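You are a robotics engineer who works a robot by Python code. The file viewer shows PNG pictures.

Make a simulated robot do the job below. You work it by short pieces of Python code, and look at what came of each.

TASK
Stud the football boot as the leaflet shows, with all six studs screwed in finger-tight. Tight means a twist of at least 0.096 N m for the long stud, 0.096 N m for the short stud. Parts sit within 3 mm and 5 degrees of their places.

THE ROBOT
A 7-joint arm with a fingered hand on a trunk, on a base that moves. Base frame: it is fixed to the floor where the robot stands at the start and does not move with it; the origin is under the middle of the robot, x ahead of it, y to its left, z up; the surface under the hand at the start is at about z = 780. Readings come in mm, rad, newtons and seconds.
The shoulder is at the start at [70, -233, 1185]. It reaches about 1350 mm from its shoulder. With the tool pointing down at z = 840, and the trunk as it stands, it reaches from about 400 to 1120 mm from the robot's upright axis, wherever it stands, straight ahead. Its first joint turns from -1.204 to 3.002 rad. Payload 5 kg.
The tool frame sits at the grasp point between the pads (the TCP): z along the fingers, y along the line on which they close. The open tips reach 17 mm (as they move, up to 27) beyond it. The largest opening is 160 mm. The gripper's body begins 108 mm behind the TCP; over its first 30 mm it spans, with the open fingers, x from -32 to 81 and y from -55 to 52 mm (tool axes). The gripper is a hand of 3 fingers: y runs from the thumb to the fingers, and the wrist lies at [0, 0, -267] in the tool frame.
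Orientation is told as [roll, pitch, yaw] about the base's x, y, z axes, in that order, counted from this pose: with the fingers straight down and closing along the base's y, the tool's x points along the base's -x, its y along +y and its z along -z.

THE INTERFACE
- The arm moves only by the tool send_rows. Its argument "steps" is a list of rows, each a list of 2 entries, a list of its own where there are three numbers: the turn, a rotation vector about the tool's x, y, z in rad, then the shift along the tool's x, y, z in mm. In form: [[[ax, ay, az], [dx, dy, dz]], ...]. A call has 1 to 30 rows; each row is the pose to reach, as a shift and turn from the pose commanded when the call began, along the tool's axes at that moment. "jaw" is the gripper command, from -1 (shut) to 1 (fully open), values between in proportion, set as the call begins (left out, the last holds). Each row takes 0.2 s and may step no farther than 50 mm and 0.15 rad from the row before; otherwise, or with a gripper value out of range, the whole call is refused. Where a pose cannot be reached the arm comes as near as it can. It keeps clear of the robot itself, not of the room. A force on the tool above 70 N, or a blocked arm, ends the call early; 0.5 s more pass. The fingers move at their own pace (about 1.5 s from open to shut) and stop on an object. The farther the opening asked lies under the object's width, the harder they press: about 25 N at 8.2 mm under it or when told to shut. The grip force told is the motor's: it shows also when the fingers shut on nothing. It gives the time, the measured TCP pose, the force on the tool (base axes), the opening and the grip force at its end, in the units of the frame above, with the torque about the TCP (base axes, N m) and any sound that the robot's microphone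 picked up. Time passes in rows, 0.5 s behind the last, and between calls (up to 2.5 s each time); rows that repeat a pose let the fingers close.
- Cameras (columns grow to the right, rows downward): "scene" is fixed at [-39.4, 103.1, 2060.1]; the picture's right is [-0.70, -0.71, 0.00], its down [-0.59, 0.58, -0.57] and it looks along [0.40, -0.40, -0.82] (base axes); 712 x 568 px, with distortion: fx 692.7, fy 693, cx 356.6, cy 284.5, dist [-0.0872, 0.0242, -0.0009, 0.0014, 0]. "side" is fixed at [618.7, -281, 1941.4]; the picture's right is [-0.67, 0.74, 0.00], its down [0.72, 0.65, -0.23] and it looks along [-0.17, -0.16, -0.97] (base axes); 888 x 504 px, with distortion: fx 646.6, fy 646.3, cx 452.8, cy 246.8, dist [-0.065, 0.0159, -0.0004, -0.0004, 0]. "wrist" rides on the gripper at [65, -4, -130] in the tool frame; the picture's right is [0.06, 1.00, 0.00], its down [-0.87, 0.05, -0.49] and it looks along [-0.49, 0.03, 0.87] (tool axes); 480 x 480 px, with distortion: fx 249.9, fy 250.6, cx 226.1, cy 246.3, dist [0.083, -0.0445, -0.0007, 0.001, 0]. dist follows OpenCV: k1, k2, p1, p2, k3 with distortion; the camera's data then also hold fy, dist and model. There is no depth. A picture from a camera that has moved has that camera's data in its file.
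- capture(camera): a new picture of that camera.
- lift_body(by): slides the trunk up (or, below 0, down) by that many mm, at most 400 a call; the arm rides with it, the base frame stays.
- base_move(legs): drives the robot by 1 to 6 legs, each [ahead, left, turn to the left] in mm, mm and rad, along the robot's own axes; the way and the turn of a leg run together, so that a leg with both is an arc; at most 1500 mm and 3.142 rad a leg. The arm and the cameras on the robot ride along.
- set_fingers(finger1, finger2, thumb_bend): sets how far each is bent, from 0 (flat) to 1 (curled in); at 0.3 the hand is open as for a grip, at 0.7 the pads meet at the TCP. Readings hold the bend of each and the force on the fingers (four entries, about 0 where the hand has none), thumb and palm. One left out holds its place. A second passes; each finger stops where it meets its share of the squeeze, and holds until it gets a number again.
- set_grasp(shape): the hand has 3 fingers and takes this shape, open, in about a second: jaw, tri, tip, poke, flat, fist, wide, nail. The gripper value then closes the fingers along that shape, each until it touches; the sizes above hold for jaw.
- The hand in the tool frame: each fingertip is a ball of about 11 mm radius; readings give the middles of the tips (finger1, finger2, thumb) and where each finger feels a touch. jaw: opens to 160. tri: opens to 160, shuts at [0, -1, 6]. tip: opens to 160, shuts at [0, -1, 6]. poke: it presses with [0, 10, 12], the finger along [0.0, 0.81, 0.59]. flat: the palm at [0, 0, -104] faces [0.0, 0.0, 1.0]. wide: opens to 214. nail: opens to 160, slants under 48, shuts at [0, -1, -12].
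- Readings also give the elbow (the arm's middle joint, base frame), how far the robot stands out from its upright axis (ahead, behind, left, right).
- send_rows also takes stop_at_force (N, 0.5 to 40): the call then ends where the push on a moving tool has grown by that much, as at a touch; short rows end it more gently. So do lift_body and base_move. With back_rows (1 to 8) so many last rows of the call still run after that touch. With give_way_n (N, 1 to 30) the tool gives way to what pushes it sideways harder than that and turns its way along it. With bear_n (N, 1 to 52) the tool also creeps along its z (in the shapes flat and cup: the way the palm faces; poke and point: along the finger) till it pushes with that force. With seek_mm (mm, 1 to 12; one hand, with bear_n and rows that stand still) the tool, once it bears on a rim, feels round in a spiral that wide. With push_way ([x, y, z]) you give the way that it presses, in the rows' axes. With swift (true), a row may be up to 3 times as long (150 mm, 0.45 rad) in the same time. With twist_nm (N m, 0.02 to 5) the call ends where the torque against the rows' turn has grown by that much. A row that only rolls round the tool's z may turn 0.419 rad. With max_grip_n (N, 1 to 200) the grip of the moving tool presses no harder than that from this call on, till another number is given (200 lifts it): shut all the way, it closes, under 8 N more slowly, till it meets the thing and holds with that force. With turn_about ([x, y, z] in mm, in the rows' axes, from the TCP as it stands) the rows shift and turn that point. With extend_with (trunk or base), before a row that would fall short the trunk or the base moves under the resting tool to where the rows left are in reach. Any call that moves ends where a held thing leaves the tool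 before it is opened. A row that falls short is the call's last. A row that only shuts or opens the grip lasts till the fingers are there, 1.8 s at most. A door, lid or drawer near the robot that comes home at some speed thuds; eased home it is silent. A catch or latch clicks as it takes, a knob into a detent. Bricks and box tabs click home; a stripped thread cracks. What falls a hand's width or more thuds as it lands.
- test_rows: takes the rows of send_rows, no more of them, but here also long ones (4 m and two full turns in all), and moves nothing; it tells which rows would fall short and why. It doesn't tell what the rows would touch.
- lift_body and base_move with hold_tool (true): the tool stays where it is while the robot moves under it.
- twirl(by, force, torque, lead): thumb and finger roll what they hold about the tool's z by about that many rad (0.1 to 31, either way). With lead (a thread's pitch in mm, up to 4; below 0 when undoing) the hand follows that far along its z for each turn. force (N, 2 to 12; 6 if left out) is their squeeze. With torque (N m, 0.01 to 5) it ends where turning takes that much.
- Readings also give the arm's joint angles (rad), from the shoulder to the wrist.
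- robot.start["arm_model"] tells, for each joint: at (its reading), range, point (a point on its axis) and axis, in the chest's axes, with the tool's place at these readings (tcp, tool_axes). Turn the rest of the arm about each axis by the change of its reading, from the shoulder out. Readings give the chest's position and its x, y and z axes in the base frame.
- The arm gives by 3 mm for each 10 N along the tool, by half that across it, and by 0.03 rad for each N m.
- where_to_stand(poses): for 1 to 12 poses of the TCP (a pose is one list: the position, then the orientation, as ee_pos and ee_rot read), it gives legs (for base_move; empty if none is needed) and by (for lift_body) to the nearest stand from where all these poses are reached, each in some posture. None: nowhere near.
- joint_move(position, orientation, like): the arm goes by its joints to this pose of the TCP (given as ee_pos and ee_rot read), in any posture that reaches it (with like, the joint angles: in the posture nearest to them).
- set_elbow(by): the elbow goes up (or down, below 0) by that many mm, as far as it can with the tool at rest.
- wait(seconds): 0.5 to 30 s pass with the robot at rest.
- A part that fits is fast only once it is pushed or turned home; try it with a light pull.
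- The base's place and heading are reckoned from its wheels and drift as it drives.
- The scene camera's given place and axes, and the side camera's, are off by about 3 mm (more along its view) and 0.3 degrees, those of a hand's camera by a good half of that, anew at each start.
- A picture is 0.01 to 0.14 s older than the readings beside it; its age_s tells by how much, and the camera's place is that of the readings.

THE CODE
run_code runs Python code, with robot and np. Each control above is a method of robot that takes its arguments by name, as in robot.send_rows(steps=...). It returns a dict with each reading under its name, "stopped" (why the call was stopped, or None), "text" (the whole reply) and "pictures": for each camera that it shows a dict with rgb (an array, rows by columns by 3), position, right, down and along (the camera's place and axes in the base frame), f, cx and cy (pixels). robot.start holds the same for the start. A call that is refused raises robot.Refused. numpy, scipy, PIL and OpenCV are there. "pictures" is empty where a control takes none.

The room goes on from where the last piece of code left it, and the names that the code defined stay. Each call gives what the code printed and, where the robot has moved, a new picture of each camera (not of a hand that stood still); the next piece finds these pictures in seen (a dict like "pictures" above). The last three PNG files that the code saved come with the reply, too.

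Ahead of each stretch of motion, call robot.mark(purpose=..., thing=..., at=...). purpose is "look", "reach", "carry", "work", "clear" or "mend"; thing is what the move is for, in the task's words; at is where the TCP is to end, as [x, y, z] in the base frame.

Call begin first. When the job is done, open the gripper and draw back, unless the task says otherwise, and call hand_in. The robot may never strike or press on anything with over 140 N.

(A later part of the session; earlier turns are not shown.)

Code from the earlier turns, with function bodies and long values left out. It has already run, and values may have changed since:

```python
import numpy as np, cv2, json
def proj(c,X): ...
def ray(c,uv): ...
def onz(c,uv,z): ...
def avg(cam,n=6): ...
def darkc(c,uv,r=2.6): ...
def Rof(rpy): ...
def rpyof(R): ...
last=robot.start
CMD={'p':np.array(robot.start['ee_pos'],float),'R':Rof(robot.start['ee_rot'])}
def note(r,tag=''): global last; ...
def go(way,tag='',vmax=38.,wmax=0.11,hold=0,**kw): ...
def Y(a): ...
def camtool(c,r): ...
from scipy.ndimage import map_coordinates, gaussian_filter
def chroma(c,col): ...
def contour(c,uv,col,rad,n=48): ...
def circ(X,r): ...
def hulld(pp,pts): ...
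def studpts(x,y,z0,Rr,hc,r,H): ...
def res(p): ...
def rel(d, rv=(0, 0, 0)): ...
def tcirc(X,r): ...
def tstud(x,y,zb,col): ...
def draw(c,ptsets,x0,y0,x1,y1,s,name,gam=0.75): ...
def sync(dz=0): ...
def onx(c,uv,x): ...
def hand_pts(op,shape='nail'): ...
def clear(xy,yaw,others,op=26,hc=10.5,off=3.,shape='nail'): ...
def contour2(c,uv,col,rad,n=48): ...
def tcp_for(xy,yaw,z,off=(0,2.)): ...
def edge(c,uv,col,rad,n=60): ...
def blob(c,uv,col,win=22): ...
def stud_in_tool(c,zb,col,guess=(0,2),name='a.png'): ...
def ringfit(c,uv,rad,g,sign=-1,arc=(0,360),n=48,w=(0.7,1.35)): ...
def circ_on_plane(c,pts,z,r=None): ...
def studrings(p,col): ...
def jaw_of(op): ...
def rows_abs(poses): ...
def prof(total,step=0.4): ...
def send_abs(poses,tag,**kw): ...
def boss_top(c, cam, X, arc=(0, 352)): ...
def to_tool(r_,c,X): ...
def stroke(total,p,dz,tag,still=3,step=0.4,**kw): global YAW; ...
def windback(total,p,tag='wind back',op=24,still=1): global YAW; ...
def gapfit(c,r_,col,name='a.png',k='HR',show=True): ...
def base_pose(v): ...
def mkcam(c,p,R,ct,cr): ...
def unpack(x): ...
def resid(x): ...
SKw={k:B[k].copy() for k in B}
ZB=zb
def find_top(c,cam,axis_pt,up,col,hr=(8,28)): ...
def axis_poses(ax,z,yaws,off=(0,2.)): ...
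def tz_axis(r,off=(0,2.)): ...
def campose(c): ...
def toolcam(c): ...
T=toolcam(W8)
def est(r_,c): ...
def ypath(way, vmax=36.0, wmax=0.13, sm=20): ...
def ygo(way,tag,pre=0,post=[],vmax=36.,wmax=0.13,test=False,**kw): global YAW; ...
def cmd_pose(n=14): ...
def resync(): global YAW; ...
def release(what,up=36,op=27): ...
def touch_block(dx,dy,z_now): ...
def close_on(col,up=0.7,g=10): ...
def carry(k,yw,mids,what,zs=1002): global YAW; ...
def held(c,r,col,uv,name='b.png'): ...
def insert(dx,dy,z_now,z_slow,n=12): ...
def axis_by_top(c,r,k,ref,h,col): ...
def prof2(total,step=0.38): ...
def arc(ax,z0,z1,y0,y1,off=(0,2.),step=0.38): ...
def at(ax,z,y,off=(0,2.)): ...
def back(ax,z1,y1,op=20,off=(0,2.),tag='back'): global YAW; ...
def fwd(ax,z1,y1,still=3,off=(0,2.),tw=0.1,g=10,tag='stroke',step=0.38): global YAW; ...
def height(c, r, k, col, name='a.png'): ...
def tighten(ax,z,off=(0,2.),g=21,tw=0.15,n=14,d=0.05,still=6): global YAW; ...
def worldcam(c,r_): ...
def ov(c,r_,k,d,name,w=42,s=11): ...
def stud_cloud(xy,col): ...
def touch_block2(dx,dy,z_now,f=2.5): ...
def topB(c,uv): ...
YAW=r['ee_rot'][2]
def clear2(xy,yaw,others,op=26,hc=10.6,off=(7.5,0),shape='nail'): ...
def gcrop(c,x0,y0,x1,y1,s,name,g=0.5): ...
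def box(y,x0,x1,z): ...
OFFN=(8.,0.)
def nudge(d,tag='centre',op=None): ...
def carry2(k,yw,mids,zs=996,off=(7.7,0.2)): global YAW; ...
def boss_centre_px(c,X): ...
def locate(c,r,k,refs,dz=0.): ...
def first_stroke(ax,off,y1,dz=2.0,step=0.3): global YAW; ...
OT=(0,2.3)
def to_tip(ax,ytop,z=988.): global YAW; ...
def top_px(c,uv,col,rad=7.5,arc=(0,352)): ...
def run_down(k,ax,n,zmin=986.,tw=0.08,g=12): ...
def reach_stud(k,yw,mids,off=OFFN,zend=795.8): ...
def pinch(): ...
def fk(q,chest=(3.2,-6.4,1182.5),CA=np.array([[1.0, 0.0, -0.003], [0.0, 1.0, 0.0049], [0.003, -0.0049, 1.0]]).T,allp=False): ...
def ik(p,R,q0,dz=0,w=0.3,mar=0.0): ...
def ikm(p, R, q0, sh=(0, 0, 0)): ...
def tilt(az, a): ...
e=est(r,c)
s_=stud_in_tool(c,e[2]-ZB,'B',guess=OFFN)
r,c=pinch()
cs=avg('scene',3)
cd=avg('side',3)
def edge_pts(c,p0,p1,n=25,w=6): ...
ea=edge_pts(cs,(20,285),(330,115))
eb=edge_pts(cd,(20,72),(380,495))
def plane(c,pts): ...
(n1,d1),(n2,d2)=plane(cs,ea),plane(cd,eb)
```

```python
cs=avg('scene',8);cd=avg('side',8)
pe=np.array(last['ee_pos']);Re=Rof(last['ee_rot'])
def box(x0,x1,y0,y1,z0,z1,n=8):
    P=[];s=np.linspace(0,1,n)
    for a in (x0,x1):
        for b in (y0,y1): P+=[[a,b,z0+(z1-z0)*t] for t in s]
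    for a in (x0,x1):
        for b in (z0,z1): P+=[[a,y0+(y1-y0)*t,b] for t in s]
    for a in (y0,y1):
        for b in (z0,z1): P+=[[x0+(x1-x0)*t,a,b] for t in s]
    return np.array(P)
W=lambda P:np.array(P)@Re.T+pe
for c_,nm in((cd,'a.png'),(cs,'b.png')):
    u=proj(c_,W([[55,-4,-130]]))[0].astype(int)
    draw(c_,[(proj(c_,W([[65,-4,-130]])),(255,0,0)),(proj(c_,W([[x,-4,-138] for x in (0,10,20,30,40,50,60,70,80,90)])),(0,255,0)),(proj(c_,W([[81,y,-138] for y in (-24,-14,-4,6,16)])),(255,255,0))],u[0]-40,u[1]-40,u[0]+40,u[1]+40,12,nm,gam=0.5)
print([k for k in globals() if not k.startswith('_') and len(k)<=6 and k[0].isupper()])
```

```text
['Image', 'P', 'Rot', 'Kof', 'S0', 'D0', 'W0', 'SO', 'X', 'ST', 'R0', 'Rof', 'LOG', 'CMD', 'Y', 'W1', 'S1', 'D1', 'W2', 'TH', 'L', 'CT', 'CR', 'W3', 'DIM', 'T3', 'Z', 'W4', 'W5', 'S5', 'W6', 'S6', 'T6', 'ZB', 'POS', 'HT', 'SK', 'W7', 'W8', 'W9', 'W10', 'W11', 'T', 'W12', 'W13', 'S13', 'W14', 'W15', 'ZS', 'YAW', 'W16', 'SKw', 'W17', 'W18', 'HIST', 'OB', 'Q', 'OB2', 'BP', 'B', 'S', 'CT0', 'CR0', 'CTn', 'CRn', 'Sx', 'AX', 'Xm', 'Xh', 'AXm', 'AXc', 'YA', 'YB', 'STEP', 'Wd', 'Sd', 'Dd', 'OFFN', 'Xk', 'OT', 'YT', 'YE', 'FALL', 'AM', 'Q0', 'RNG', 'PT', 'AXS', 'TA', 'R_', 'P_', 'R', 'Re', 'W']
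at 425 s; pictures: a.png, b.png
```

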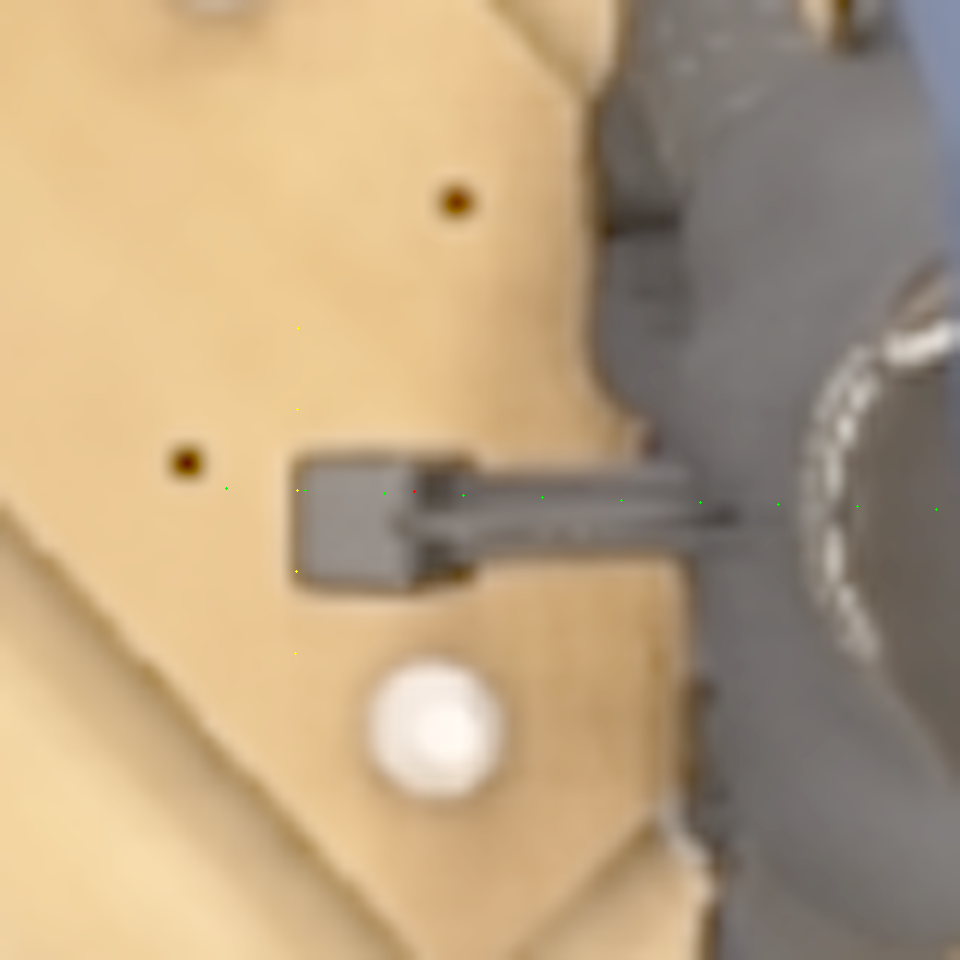

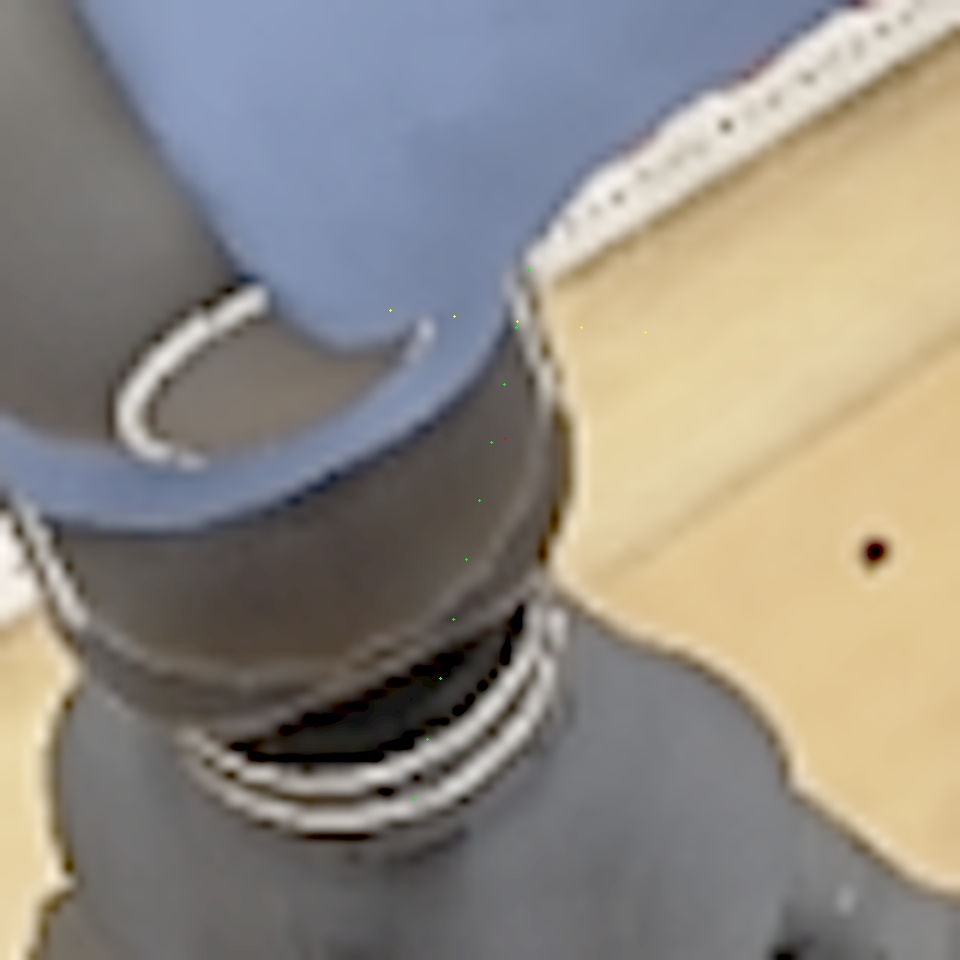

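```python
def ledge_gap(p,R):
    P=np.array([[81,-12,-140],[81,4,-140],[66,-12,-148],[66,4,-148],[73,-4,-126]])@R.T+p
    dx=(735.3+(P[:,1]+485)*0.091)-P[:,0];dz=1152-P[:,2]
    return np.min(np.where((dx>0)&(dz>0),np.hypot(dx,dz),np.maximum(dx,dz)))
y=np.radians(183);tg=tcp_for(SKw['TR'],y,996,off=(7.9,0.0))
print('gap',[round(ledge_gap(tg+[0,0,h],Y(y)),1) for h in (0,14,22)])
robot.mark(purpose="carry",thing="short blue stud to the toe socket",at=[round(float(v),1) for v in tg])
r=note(robot.send_rows(steps=[[[0,0,0],[0,0,-1.5]],[[0,0,0],[0,0,-3.5]]]),'lift');print(r['fingertips'],r['finger forces'],r.get('touch'))
c=avg('wrist',3);t1=topB(c,(224,233.7));print(t1)
assert np.linalg.norm(t1-[223.9,233.7])<1.8 and r['finger forces'][0]>3
r=carry2('TR',y,[([520,-190,950],np.radians(145)),([560,-320,1016],np.radians(163)),([612,-430,1012],np.radians(177))],off=(7.9,0.0))
c=avg('wrist');e=est(r,c);print(e,topB(c,(224,234)),r['joint angles'])
Xk=locate(c,r,'TR',['TL'],1);print(Xk)
gcrop(c,150,160,320,330,6,'b.png',0.7)
```

```text
gap [np.float64(20.9), np.float64(13.6), np.float64(13.5)]
lift | t 425.8 stop: None | pos [500.3, -99.5, 797.3] rot [0.002, 0.001, 2.272] | F [0.3, -0.4, 0.2] T [-0.01, 0.04, 0.02] | open 5.4 grip 2.1
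[[15.1, 15.1, -10.9], [-14.6, 7.7, -13.0], [0.3, -16.8, -12.7]] [3.7, 0.0, 0.0, 0.0, 3.9, 0.1] [[8.9, 7.5, -2.6], None, [4.6, -9.5, -4.5]]
[224.43 233.47]
commanded [501.438 -99.2   797.767] [-0.     0.001  2.269] 0.28 14 measured [500.3, -99.5, 797.3] [0.002, 0.001, 2.272]
20 every row is in reach
carry | t 430.4 stop: None | pos [641.8, -485.9, 995.2] rot [0.001, -0.003, -3.09] | F [0.1, -0.1, 0.5] T [0.01, 0.02, 0.01] | open 4.7 grip 6.0
     j7 -2.752 tips [[15.1, 15.1, -10.9], [-14.6, 7.7, -13.0], [0.3, -16.8, -12.7]] ff [5.0, 0.1, 0.0, 0.1, 5.1, 0.0] [[9.3, 7.5, -1.6], None, [5.2, -9.3, -4.4]] 
[ 641.469 -484.737  995.181] [223.78 233.37] [-0.531, 2.351, 0.096, 1.557, -0.991, 0.653, -2.752]
   TL [-1.84  1.15] 9.53 0.05
[ 5.286  2.03  24.953]
at 430 s; pictures: scene, wrist, side, b.png
```

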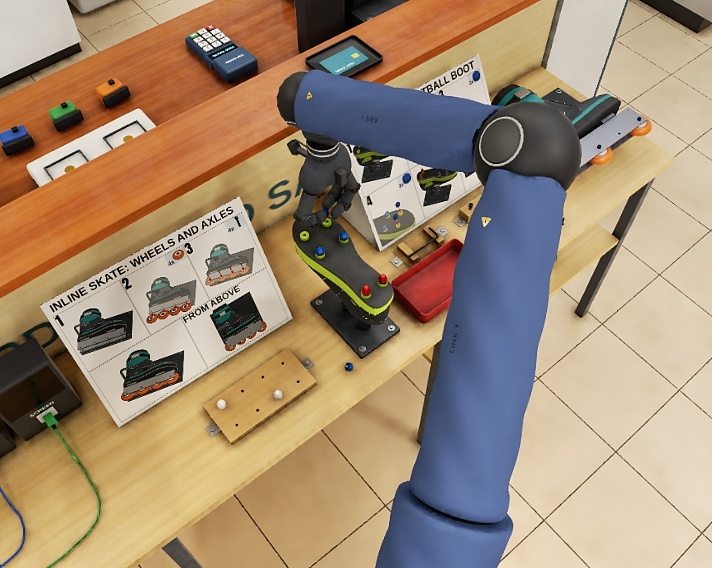

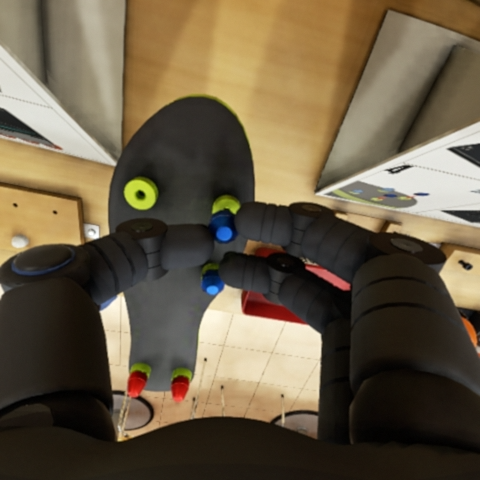

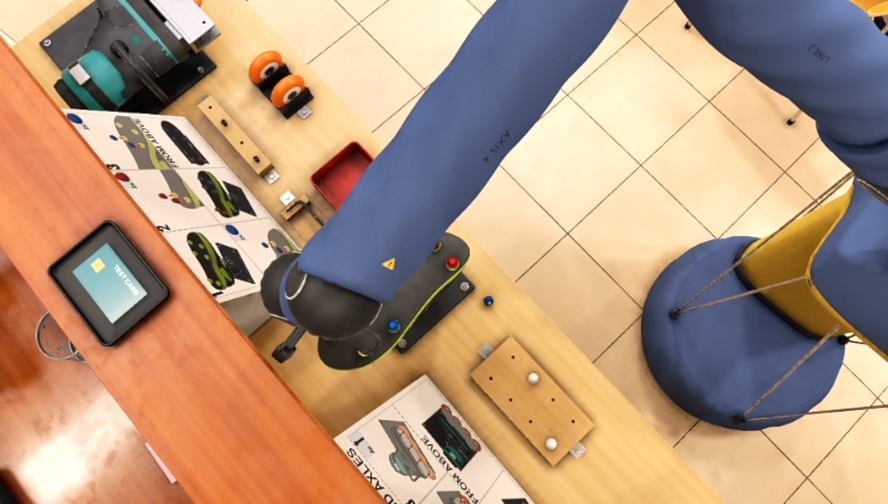

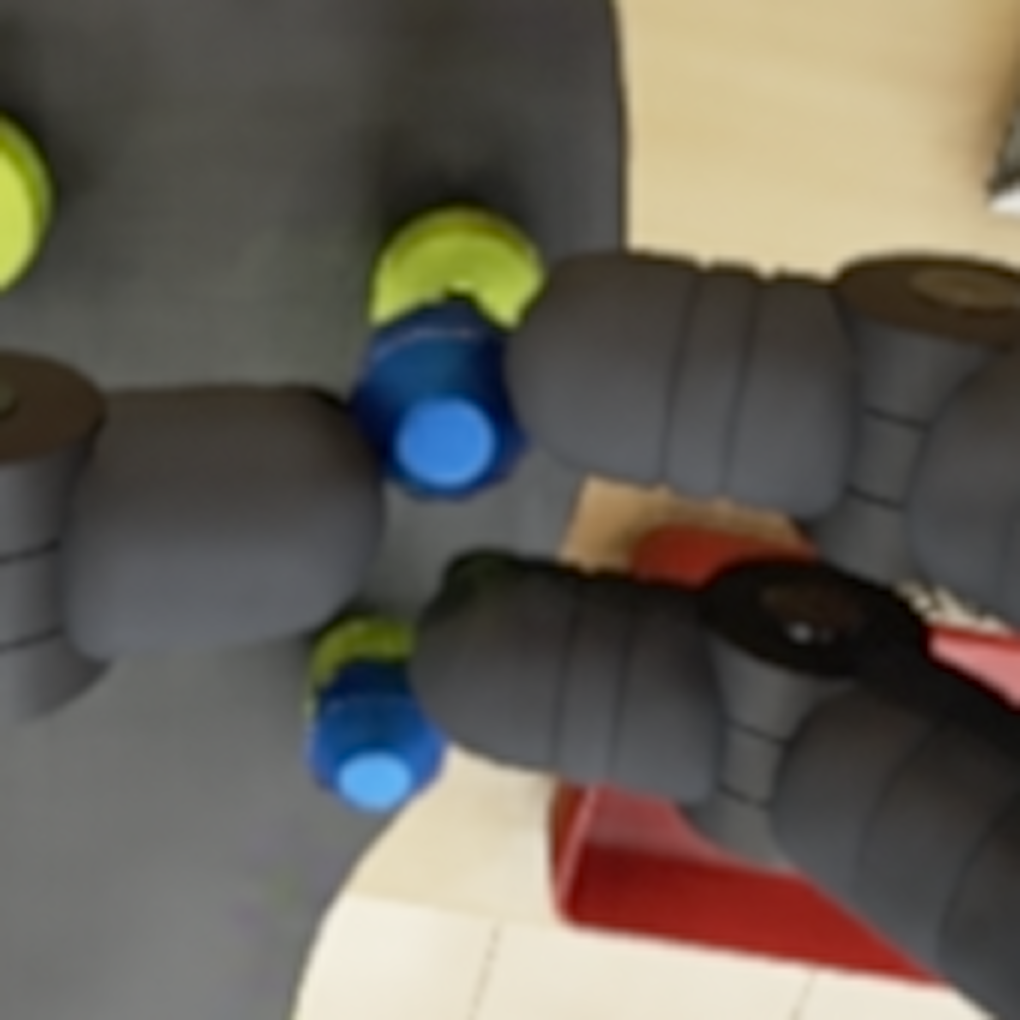

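```python
pts=boss_top(c,T,Xk+[0,0,6],arc=(205,325));print(circ_on_plane(T,pts,Xk[2]+6,9.8))
print(onz(T,(223.78,233.37),0.4-12.5))
draw(c,[(pts,(255,0,255)),(proj(T,circ(Xk,9.6)),(255,0,0)),(proj(T,circ(Xk,2.6)),(255,0,0)),(proj(T,tstud(8.3,-0.2,0.4,'B')),(0,255,0))],190,185,265,260,12,'a.png')
```

```text
(array([ 4.301, -0.009]), np.float64(0.6549389770738193))
[  8.502  -0.033 -12.1  ]
at 430 s; pictures: a.png
```

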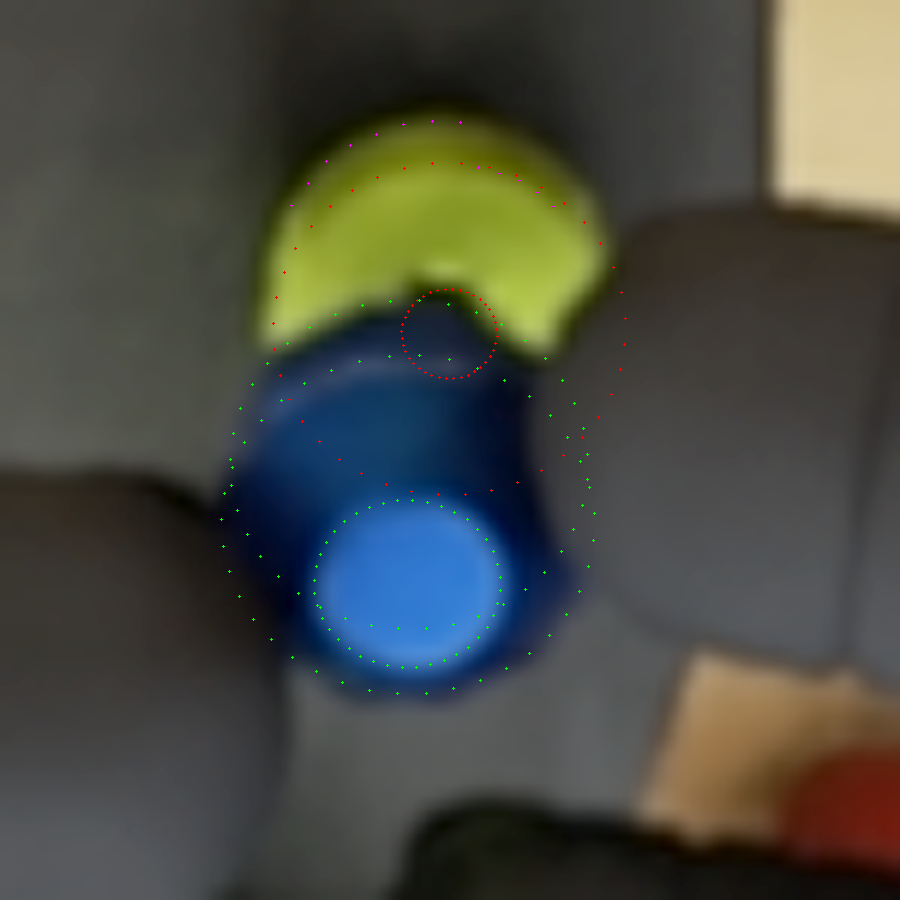

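```python
def approach(dx,dy,h):
    rows=[[[0,0,0],[dx*a,dy*a,h*b]] for a,b in((0.6,0.25),(1,0.6),(1,0.88),(1,1))]
    return note(robot.send_rows(steps=rows),'approach')
r=approach(-2.8,1.3,e[2]-980.3)
c=avg('wrist',4);e=est(r,c);tp=topB(c,(224,233.4));print(e,tp,onz(T,tp,-12.1))
Xk=locate(c,r,'TR',['TL'],1);print(Xk)
X=Xk.copy()
for it in range(2):
    pts=boss_top(c,T,X+[0,0,6],arc=(215,325));xb,e_=circ_on_plane(T,pts,X[2]+6,9.8);X[:2]=xb
print(X,e_)
draw(c,[(pts,(255,0,255)),(proj(T,circ(X,9.6)),(255,0,0)),(proj(T,tstud(8.3,-0.2,0.4,'B')),(0,255,0))],190,185,265,260,12,'a.png')
```

```text
approach | t 432.3 stop: None | pos [639.1, -487.1, 981.1] rot [0.001, -0.003, -3.091] | F [-0.1, 0.1, -0.2] T [0.01, -0.01, -0.01] | open 4.7 grip 6.0
[ 638.519 -486.533  980.513] [223.84 233.26] [  8.567  -0.006 -12.1  ]
   TL [-2.    1.86] 9.49 0.05
[ 8.122  1.107 10.275]
[ 8.326  0.747 10.275] 0.0870611516964188
at 432 s; pictures: scene, wrist, side, a.png
```

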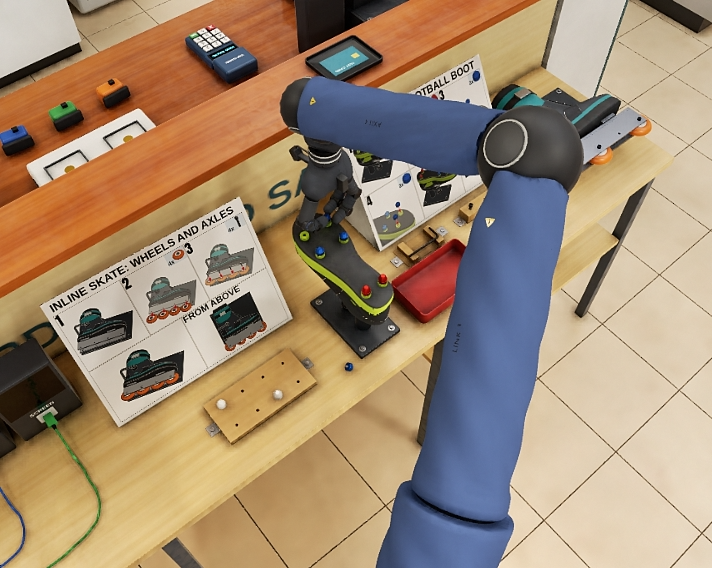

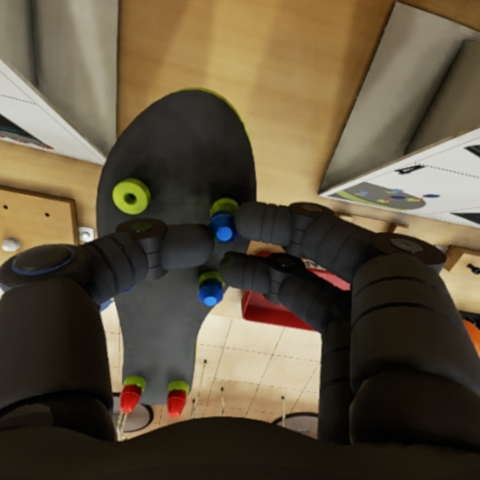

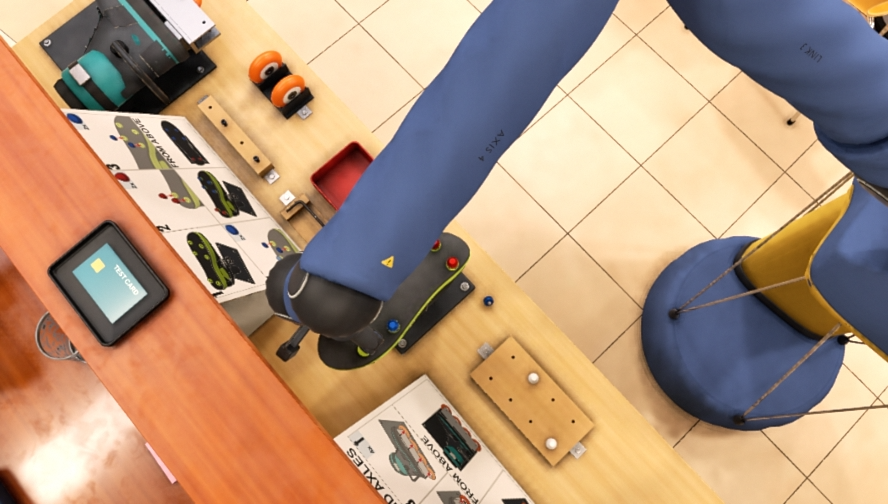

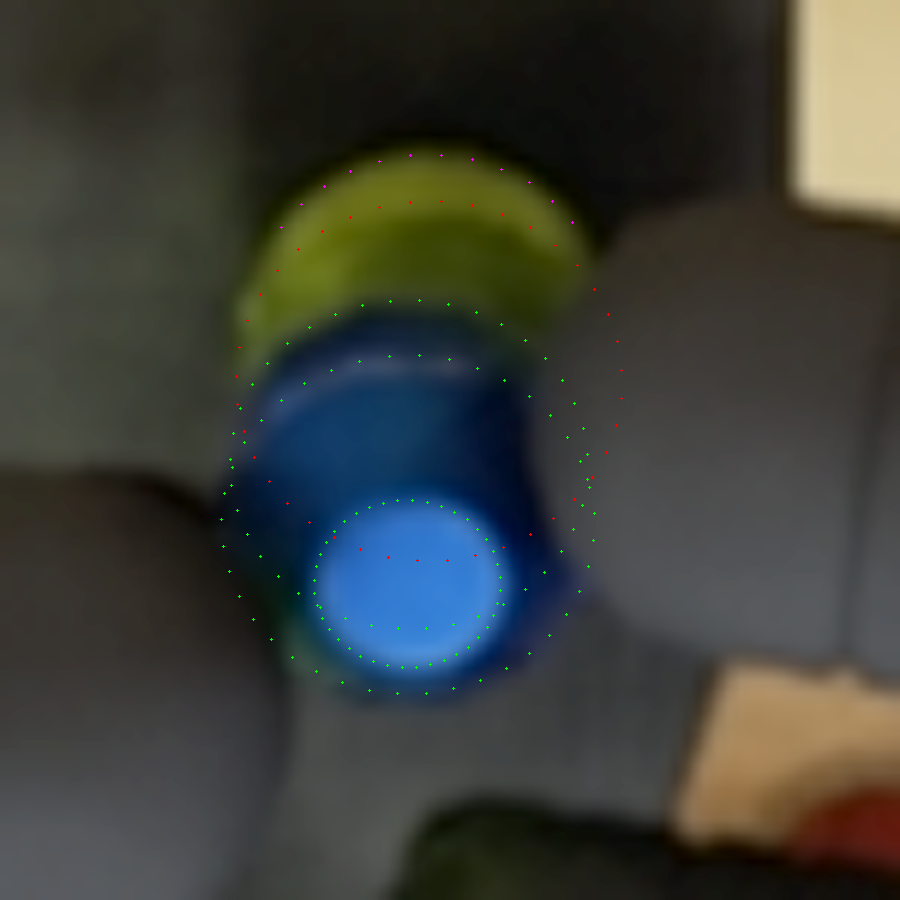

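```python
r=note(robot.send_rows(steps=[[[0,0,0],[0,0.6,0.9*(i+1)]] for i in range(9)],stop_at_force=1.5),'touch');print(r['fingertips'],r['finger forces'],r.get('touch'))
c=avg('wrist',4);e=est(r,c);print(topB(c,(224,231)),e)
resync();print(height(c,r,'TR','B'))
for nm,p in (('cmd',CMD['p']),('est',e)): print(nm,(p+Y(YAW)@[8.0,0.2,0])[:2])
print(SKw['TR'])
```

```text
touch | t 433.6 stop: stopped in row 4: the force on the tool changed by as much as was asked; the commanded pose now lies on the row's line, as far along as the tool got | pos [636.9, -487.8, 978.0] rot [0.001, -0.003, -3.091] | F [0.7, -0.1, 0.7] T [0.0, 0.05, 0.0] | open 3.6 grip 4.6
[[14.8, 15.1, -10.1], [-14.3, 8.3, -12.0], [-0.1, -16.5, -13.2]] [4.5, 0.0, 0.1, 0.0, 3.5, 0.0] [[8.8, 9.3, -0.9], None, [7.1, -8.4, -2.4]]
[224.65 230.92] [ 637.734 -486.428  978.158]
commanded [ 638.175 -487.696  978.69 ] [-0.001 -0.002 -3.089] 0.26 14 measured [636.9, -487.8, 978.0] [0.001, -0.003, -3.091]
{'axis': array([8.04, 0.53, 8.92]), 'h': np.float64(17.23), 'ytop': np.float64(0.58), 'fit': np.float64(0.08)}
cmd [ 646.174 -487.476]
est [ 645.734 -486.208]
[ 648.559 -485.281  969.207]
at 434 s; pictures: scene, wrist, side, a.png
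```

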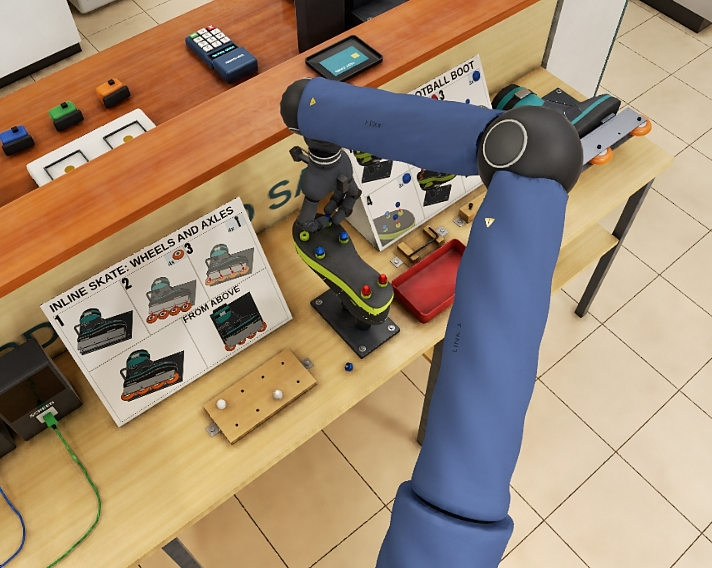

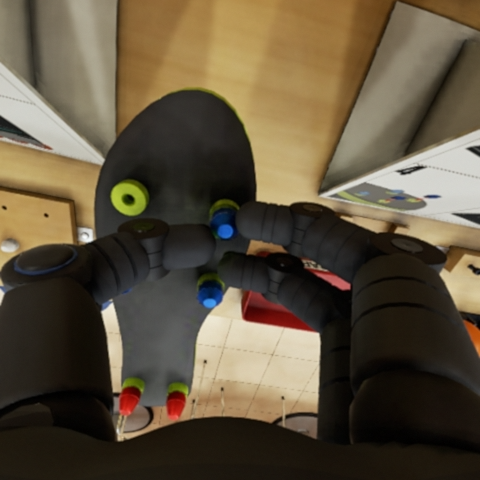

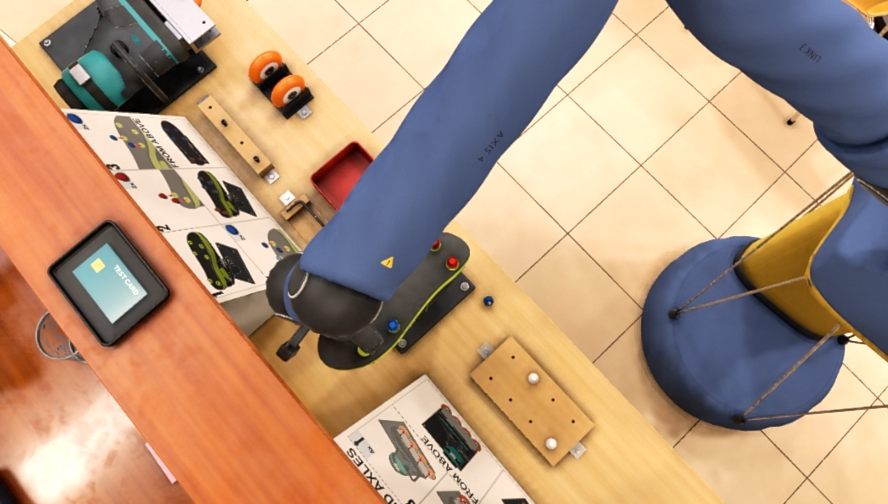

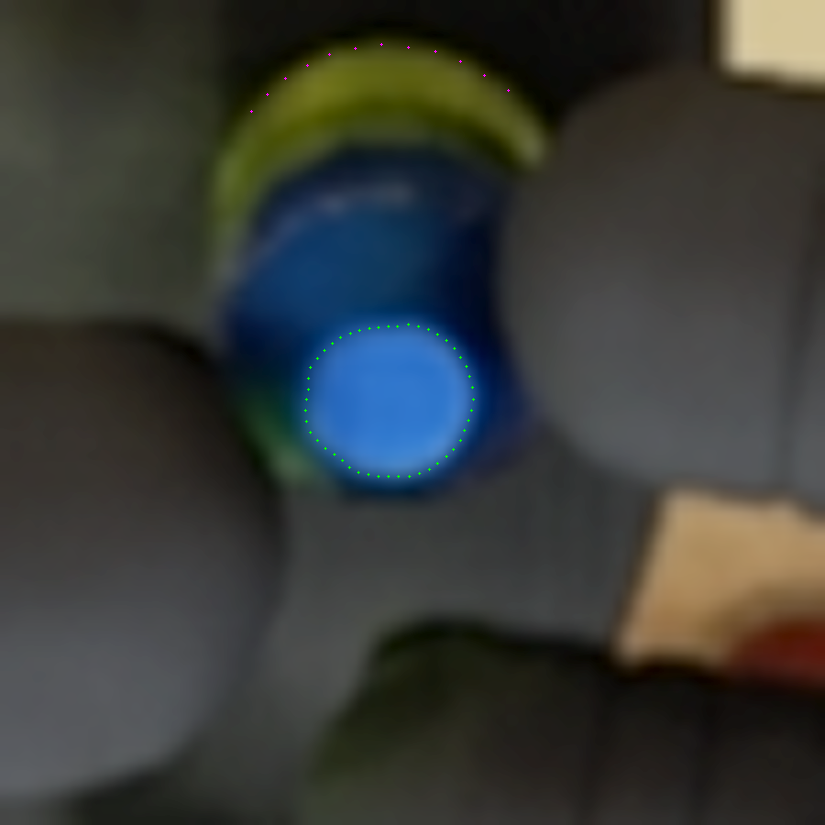

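```python
SK_old={k:v.copy() for k,v in SKw.items()}
for k in SKw: SKw[k]=SKw[k]+[-2.3,-1.4,0]
AX=np.array([646.1,-486.8]);z0=CMD['p'][2];y1=np.radians(-15)
robot.mark(purpose="work",thing="screw the short blue stud into the toe socket",at=[round(float(v),1) for v in at(AX,z0-1.9,y1,(8.0,0.3))[0]])
poses=arc(AX,z0-1,z0-2,YAW,y1,(8.0,0.3),0.14);print(len(poses),robot.test_rows(steps=rows_abs(poses))['text'])
r=first_stroke(AX,(8.0,0.3),y1,dz=2.0,step=0.14)
c=avg('wrist',3);print(height(c,r,'TR','B'),np.degrees(YAW))
```

```text
26 would fall short: row 24, 25, 26 (row 24: joint 2, 7 at its end (1 is at the shoulder); short by 1.0 mm and 2.548 rad; another posture of the arm reaches the last pose; with extend_with the robot looks for a place from which the rows are in reach)
fingertips at the last pose, as now bent (base frame): [[643.0, -471.0, 987.0], [670.0, -485.0, 989.0], [650.0, -505.0, 990.0]]
first stroke | t 439.3 stop: None | pos [654.2, -488.0, 978.1] rot [-0.003, 0.003, -0.26] | F [1.2, -1.9, 2.0] T [0.02, 0.03, 0.03] | open 4.6 grip 6.2
     j7 0.583 tips [[15.5, 14.3, -10.8], [-15.4, 6.4, -13.3], [0.6, -17.1, -12.9]] ff [5.8, 0.0, 0.0, 0.1, 6.2, 0.1] [[10.4, 8.5, -2.0], None, [7.7, -8.5, -1.9]] 
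{'axis': array([ 7.87, -0.03,  8.88]), 'h': np.float64(7.06), 'ytop': np.float64(-0.42), 'fit': np.float64(0.04)} -14.999999999999998
at 439 s; pictures: scene, wrist, side, a.png
```

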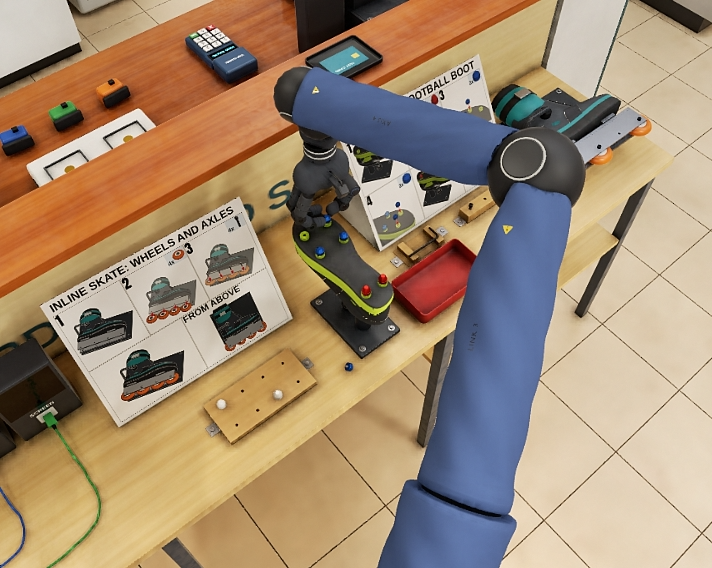

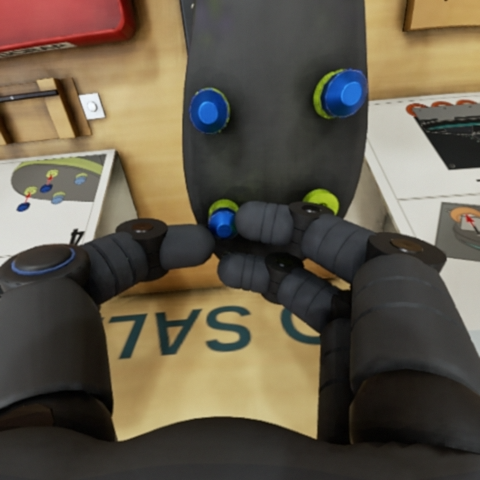

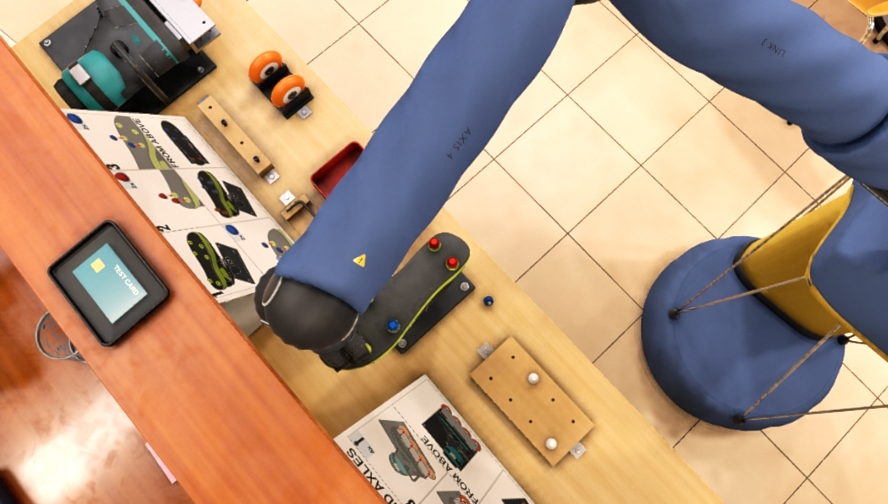

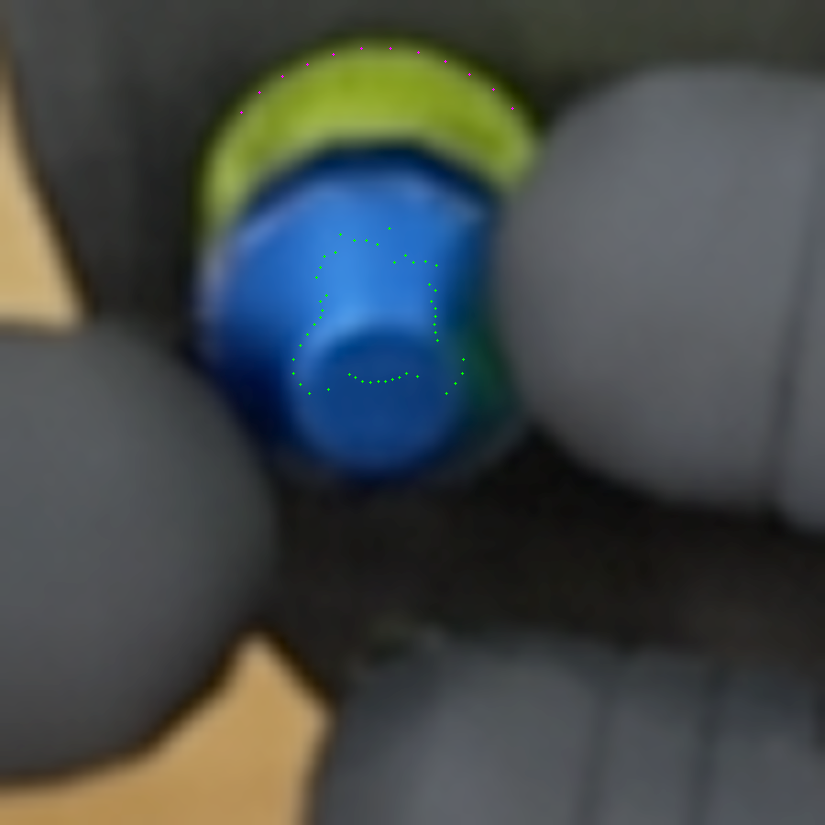

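```python
YT=np.radians(181);YE=np.radians(-143)
def to_tip2(ax,ytop,z=988.):
    global YAW
    p=CMD['p'].copy();q=at(ax,1005,YAW,OT)[0]
    r=send_abs([(p,Y(YAW)),(p+[0,0,4],Y(YAW)),(p+[0,0,15],Y(YAW)),((p+q)/2*[1,1,0]+[0,0,1000],Y(YAW)),(q,Y(YAW))],'rise',jaw=jaw_of(40))
    r=note(robot.set_grasp(shape='tip'),'tip')
    a=prof2(ytop-YAW,0.33);n=len(a)
    zs=np.interp(np.arange(n),[0,n-6,n-2,n-1],[1005,1005,992,989.5])
    poses=[at(ax,zz,YAW+x,OT) for x,zz in zip(a,zs)]+[at(ax,z,ytop,OT)]
    print('gap',np.round([ledge_gap(*p_) for p_ in poses]))
    r=send_abs(poses,'wind back',jaw=jaw_of(23));YAW=ytop;return r
r=to_tip2(AX,YT)
c=avg('wrist',3);print(height(c,r,'TR','B'),r['joint angles'])
```

```text
rise | t 441.6 stop: None | pos [645.5, -487.5, 1004.6] rot [-0.001, 0.003, -0.258] | F [0.5, -1.5, 0.2] T [-0.01, 0.03, -0.01] | open 39.0 grip 0.1
     j7 0.588 tips [[15.0, 31.6, -11.6], [-14.9, 29.6, -12.1], [-1.5, -32.1, -12.6]] ff [0.0, 0.0, 0.0, 0.1, 0.0, 0.1] None 
tip | t 442.5 stop: None | pos [645.3, -487.3, 1004.9] rot [-0.001, 0.003, -0.256] | F [0.7, 0.1, 0.0] T [-0.02, -0.02, -0.03] | open 159.6 grip 0.0
gap [154. 145. 130. 110.  88.  64.  41.  25.  19.  21.  24.  25.]
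Traceback (most recent call last):
  File "code111", line 12, in <module>
    r=to_tip2(AX,YT)
  File "code111", line 11, in to_tip2
    r=send_abs(poses,'wind back',jaw=jaw_of(23));YAW=ytop;return r
  File "code31", line 11, in send_abs
    r=robot.send_rows(steps=rows_abs(poses),**kw)
Refused: row 7 steps farther than a row can; nothing moved
at 442 s; pictures: scene, wrist, side
```

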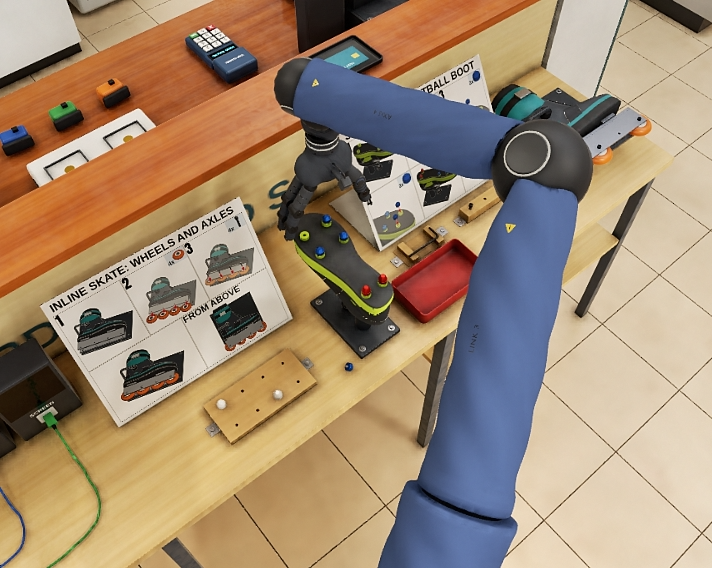

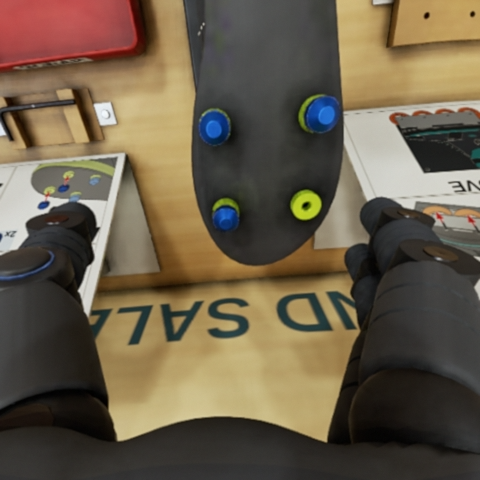

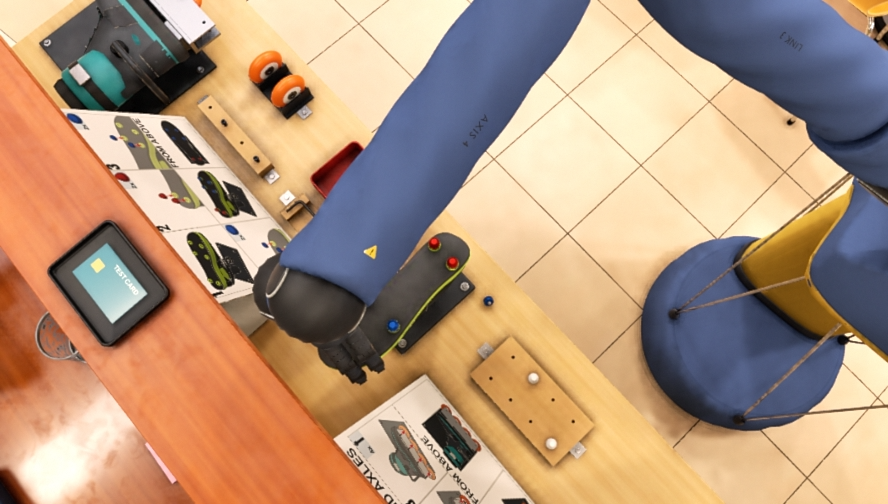

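```python
def windback2(ax,ytop,z=988.,zh=1005.):
    global YAW
    ym=ytop-0.14*6.6;n=int(np.ceil((ym-YAW)/0.36+0.6));w=np.ones(n);w[0]=0.7;w[-1]=0.7
    ys=YAW+np.cumsum(w)/w.sum()*(ym-YAW)
    poses=[at(ax,zh,y_,OT) for y_ in ys]
    for d,s in zip((1,2,3,4,5,6,6.6),(0.15,0.38,0.6,0.77,0.89,0.96,1)): poses.append(at(ax,zh+(z-zh)*s,ym+0.14*d,OT))
    print('gap',np.round([ledge_gap(*p_) for p_ in poses]))
    r=send_abs(poses,'wind back',jaw=jaw_of(23));YAW=ytop;return r
r=windback2(AX,YT)
c=avg('wrist',3);print(height(c,r,'TR','B'),r['joint angles'])
```

```text
gap [154. 144. 128. 108.  85.  61.  37.  24.  19.  18.  19.  21.  23.  25.  25.]
wind back | t 446.0 stop: None | pos [646.3, -483.4, 989.0] rot [-0.001, -0.002, -3.122] | F [0.1, -0.9, -0.9] T [0.01, 0.01, 0.03] | open 23.0 grip 0.1
     j7 -2.639 tips [[15.1, 20.7, 5.8], [-14.4, 21.3, 6.1], [0.0, -24.7, 4.3]] ff [0.0, 0.1, 0.1, 0.1, 0.1, 0.1] None 
{'axis': array([-0.27,  3.38, 19.  ]), 'h': np.float64(16.98), 'ytop': np.float64(3.46), 'fit': np.float64(0.11)} [-0.534, 2.426, -0.012, 1.571, -0.827, 0.703, -2.639]
at 446 s; pictures: scene, wrist, side, a.png
```

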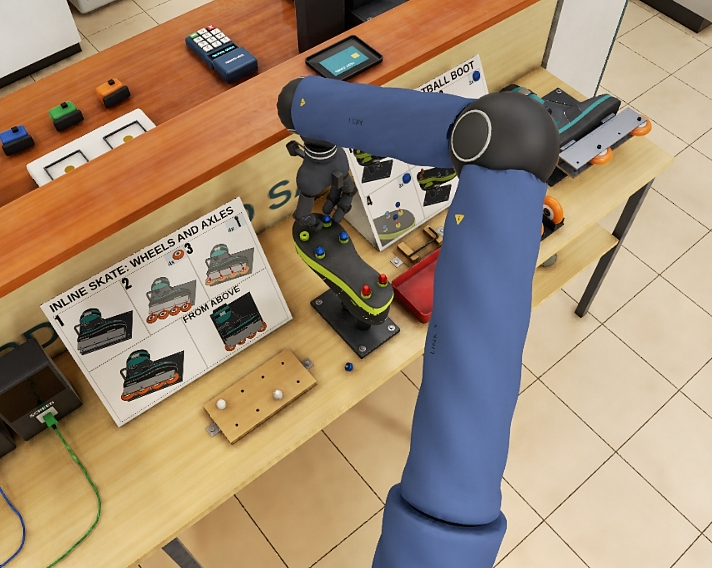

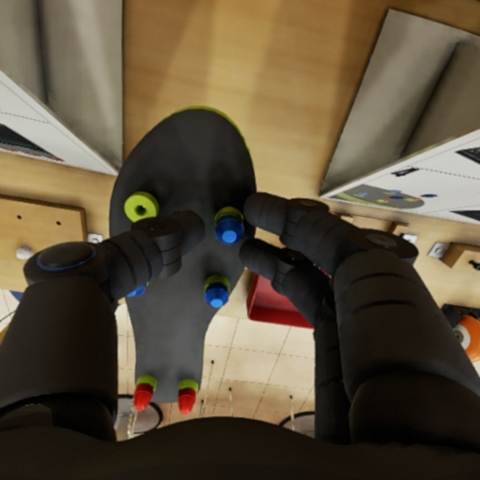

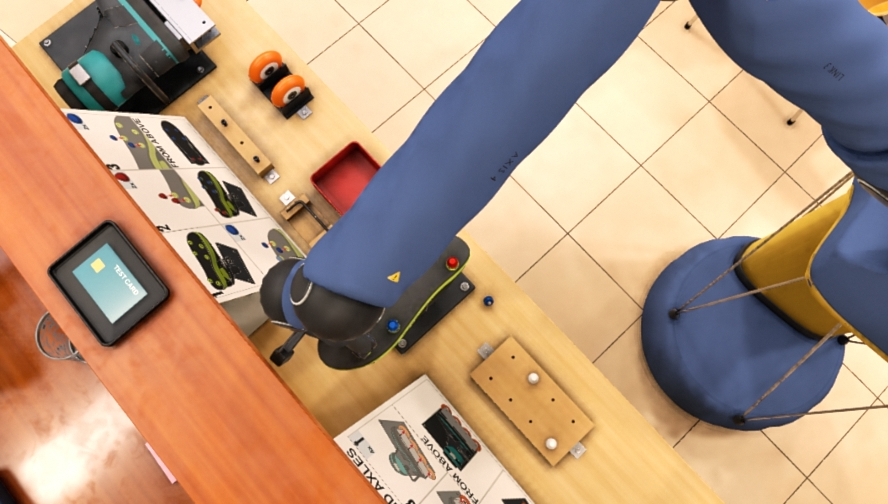

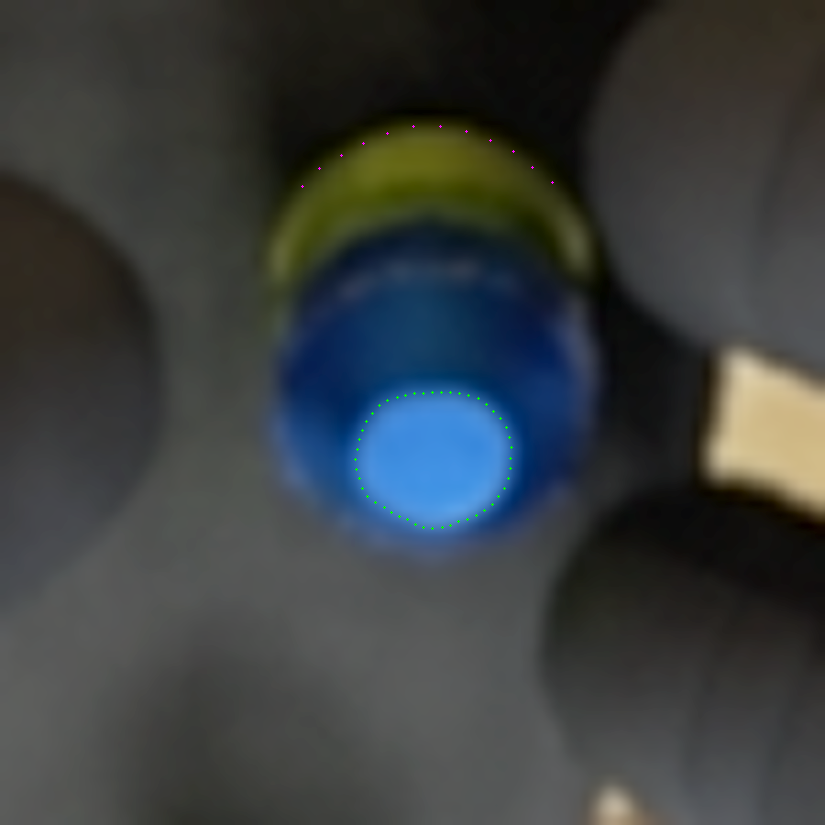

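```python
YT=np.radians(186);YE=np.radians(-135)
r,seated=run_down('TR',AX,2);print(r['joint angles'])
```

```text
stroke | t 451.1 stop: None | pos [642.8, -484.0, 986.8] rot [-0.001, -0.006, -2.36] | F [-2.1, 2.4, 0.5] T [-0.01, 0.03, -0.02] | open 3.0 grip 11.9
     j7 2.669 tips [[15.2, 10.2, 6.4], [-15.0, 10.6, 6.3], [-0.1, -14.5, 5.5]] ff [8.2, 7.4, 0.0, 0.1, 13.0, 0.0] [[7.9, 7.2, 5.7], [-7.9, 7.6, 5.6], [-0.5, -4.9, 4.4]] 
back | t 456.0 stop: None | pos [645.4, -484.7, 986.4] rot [-0.001, -0.004, -3.035] | F [0.0, -0.1, -0.7] T [0.02, 0.02, 0.01] | open 22.6 grip 0.1
     j7 -2.604 tips [[14.9, 21.6, 6.1], [-15.0, 21.9, 6.5], [0.7, -22.7, 5.7]] ff [0.0, 0.0, 0.0, 0.0, 0.1, 0.0] None 
{'axis': array([ 0.02,  2.93, 17.46]), 'h': np.float64(16.11), 'ytop': np.float64(2.98), 'fit': np.float64(0.09)}
stroke | t 460.9 stop: None | pos [643.5, -484.1, 987.7] rot [-0.004, 0.003, -2.361] | F [-1.6, -2.3, 2.5] T [-0.01, -0.03, -0.02] | open 3.1 grip 11.9
     j7 2.653 tips [[15.4, 11.8, 5.9], [-15.0, 11.0, 6.7], [0.0, -13.7, 5.0]] ff [5.3, 10.0, 0.1, 0.0, 9.9, 0.1] [[8.1, 7.2, 6.1], [-8.9, 6.7, 7.2], [0.9, -4.8, 5.8]] 
back | t 465.6 stop: None | pos [647.2, -483.9, 986.9] rot [-0.002, 0.003, -3.035] | F [0.1, -0.6, 0.6] T [-0.04, 0.02, 0.0] | open 21.2 grip 0.0
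     j7 -2.599 tips [[14.5, 22.6, 5.4], [-14.9, 21.6, 6.6], [-0.3, -23.3, 5.5]] ff [0.0, 0.0, 0.0, 0.0, 0.1, 0.0] None 
{'axis': array([-0.04,  2.87, 17.19]), 'h': np.float64(15.24), 'ytop': np.float64(2.93), 'fit': np.float64(0.12)}
[-0.531, 2.536, -0.171, 1.597, -0.581, 0.761, -2.599]
at 466 s; pictures: scene, wrist, side, a.png
```

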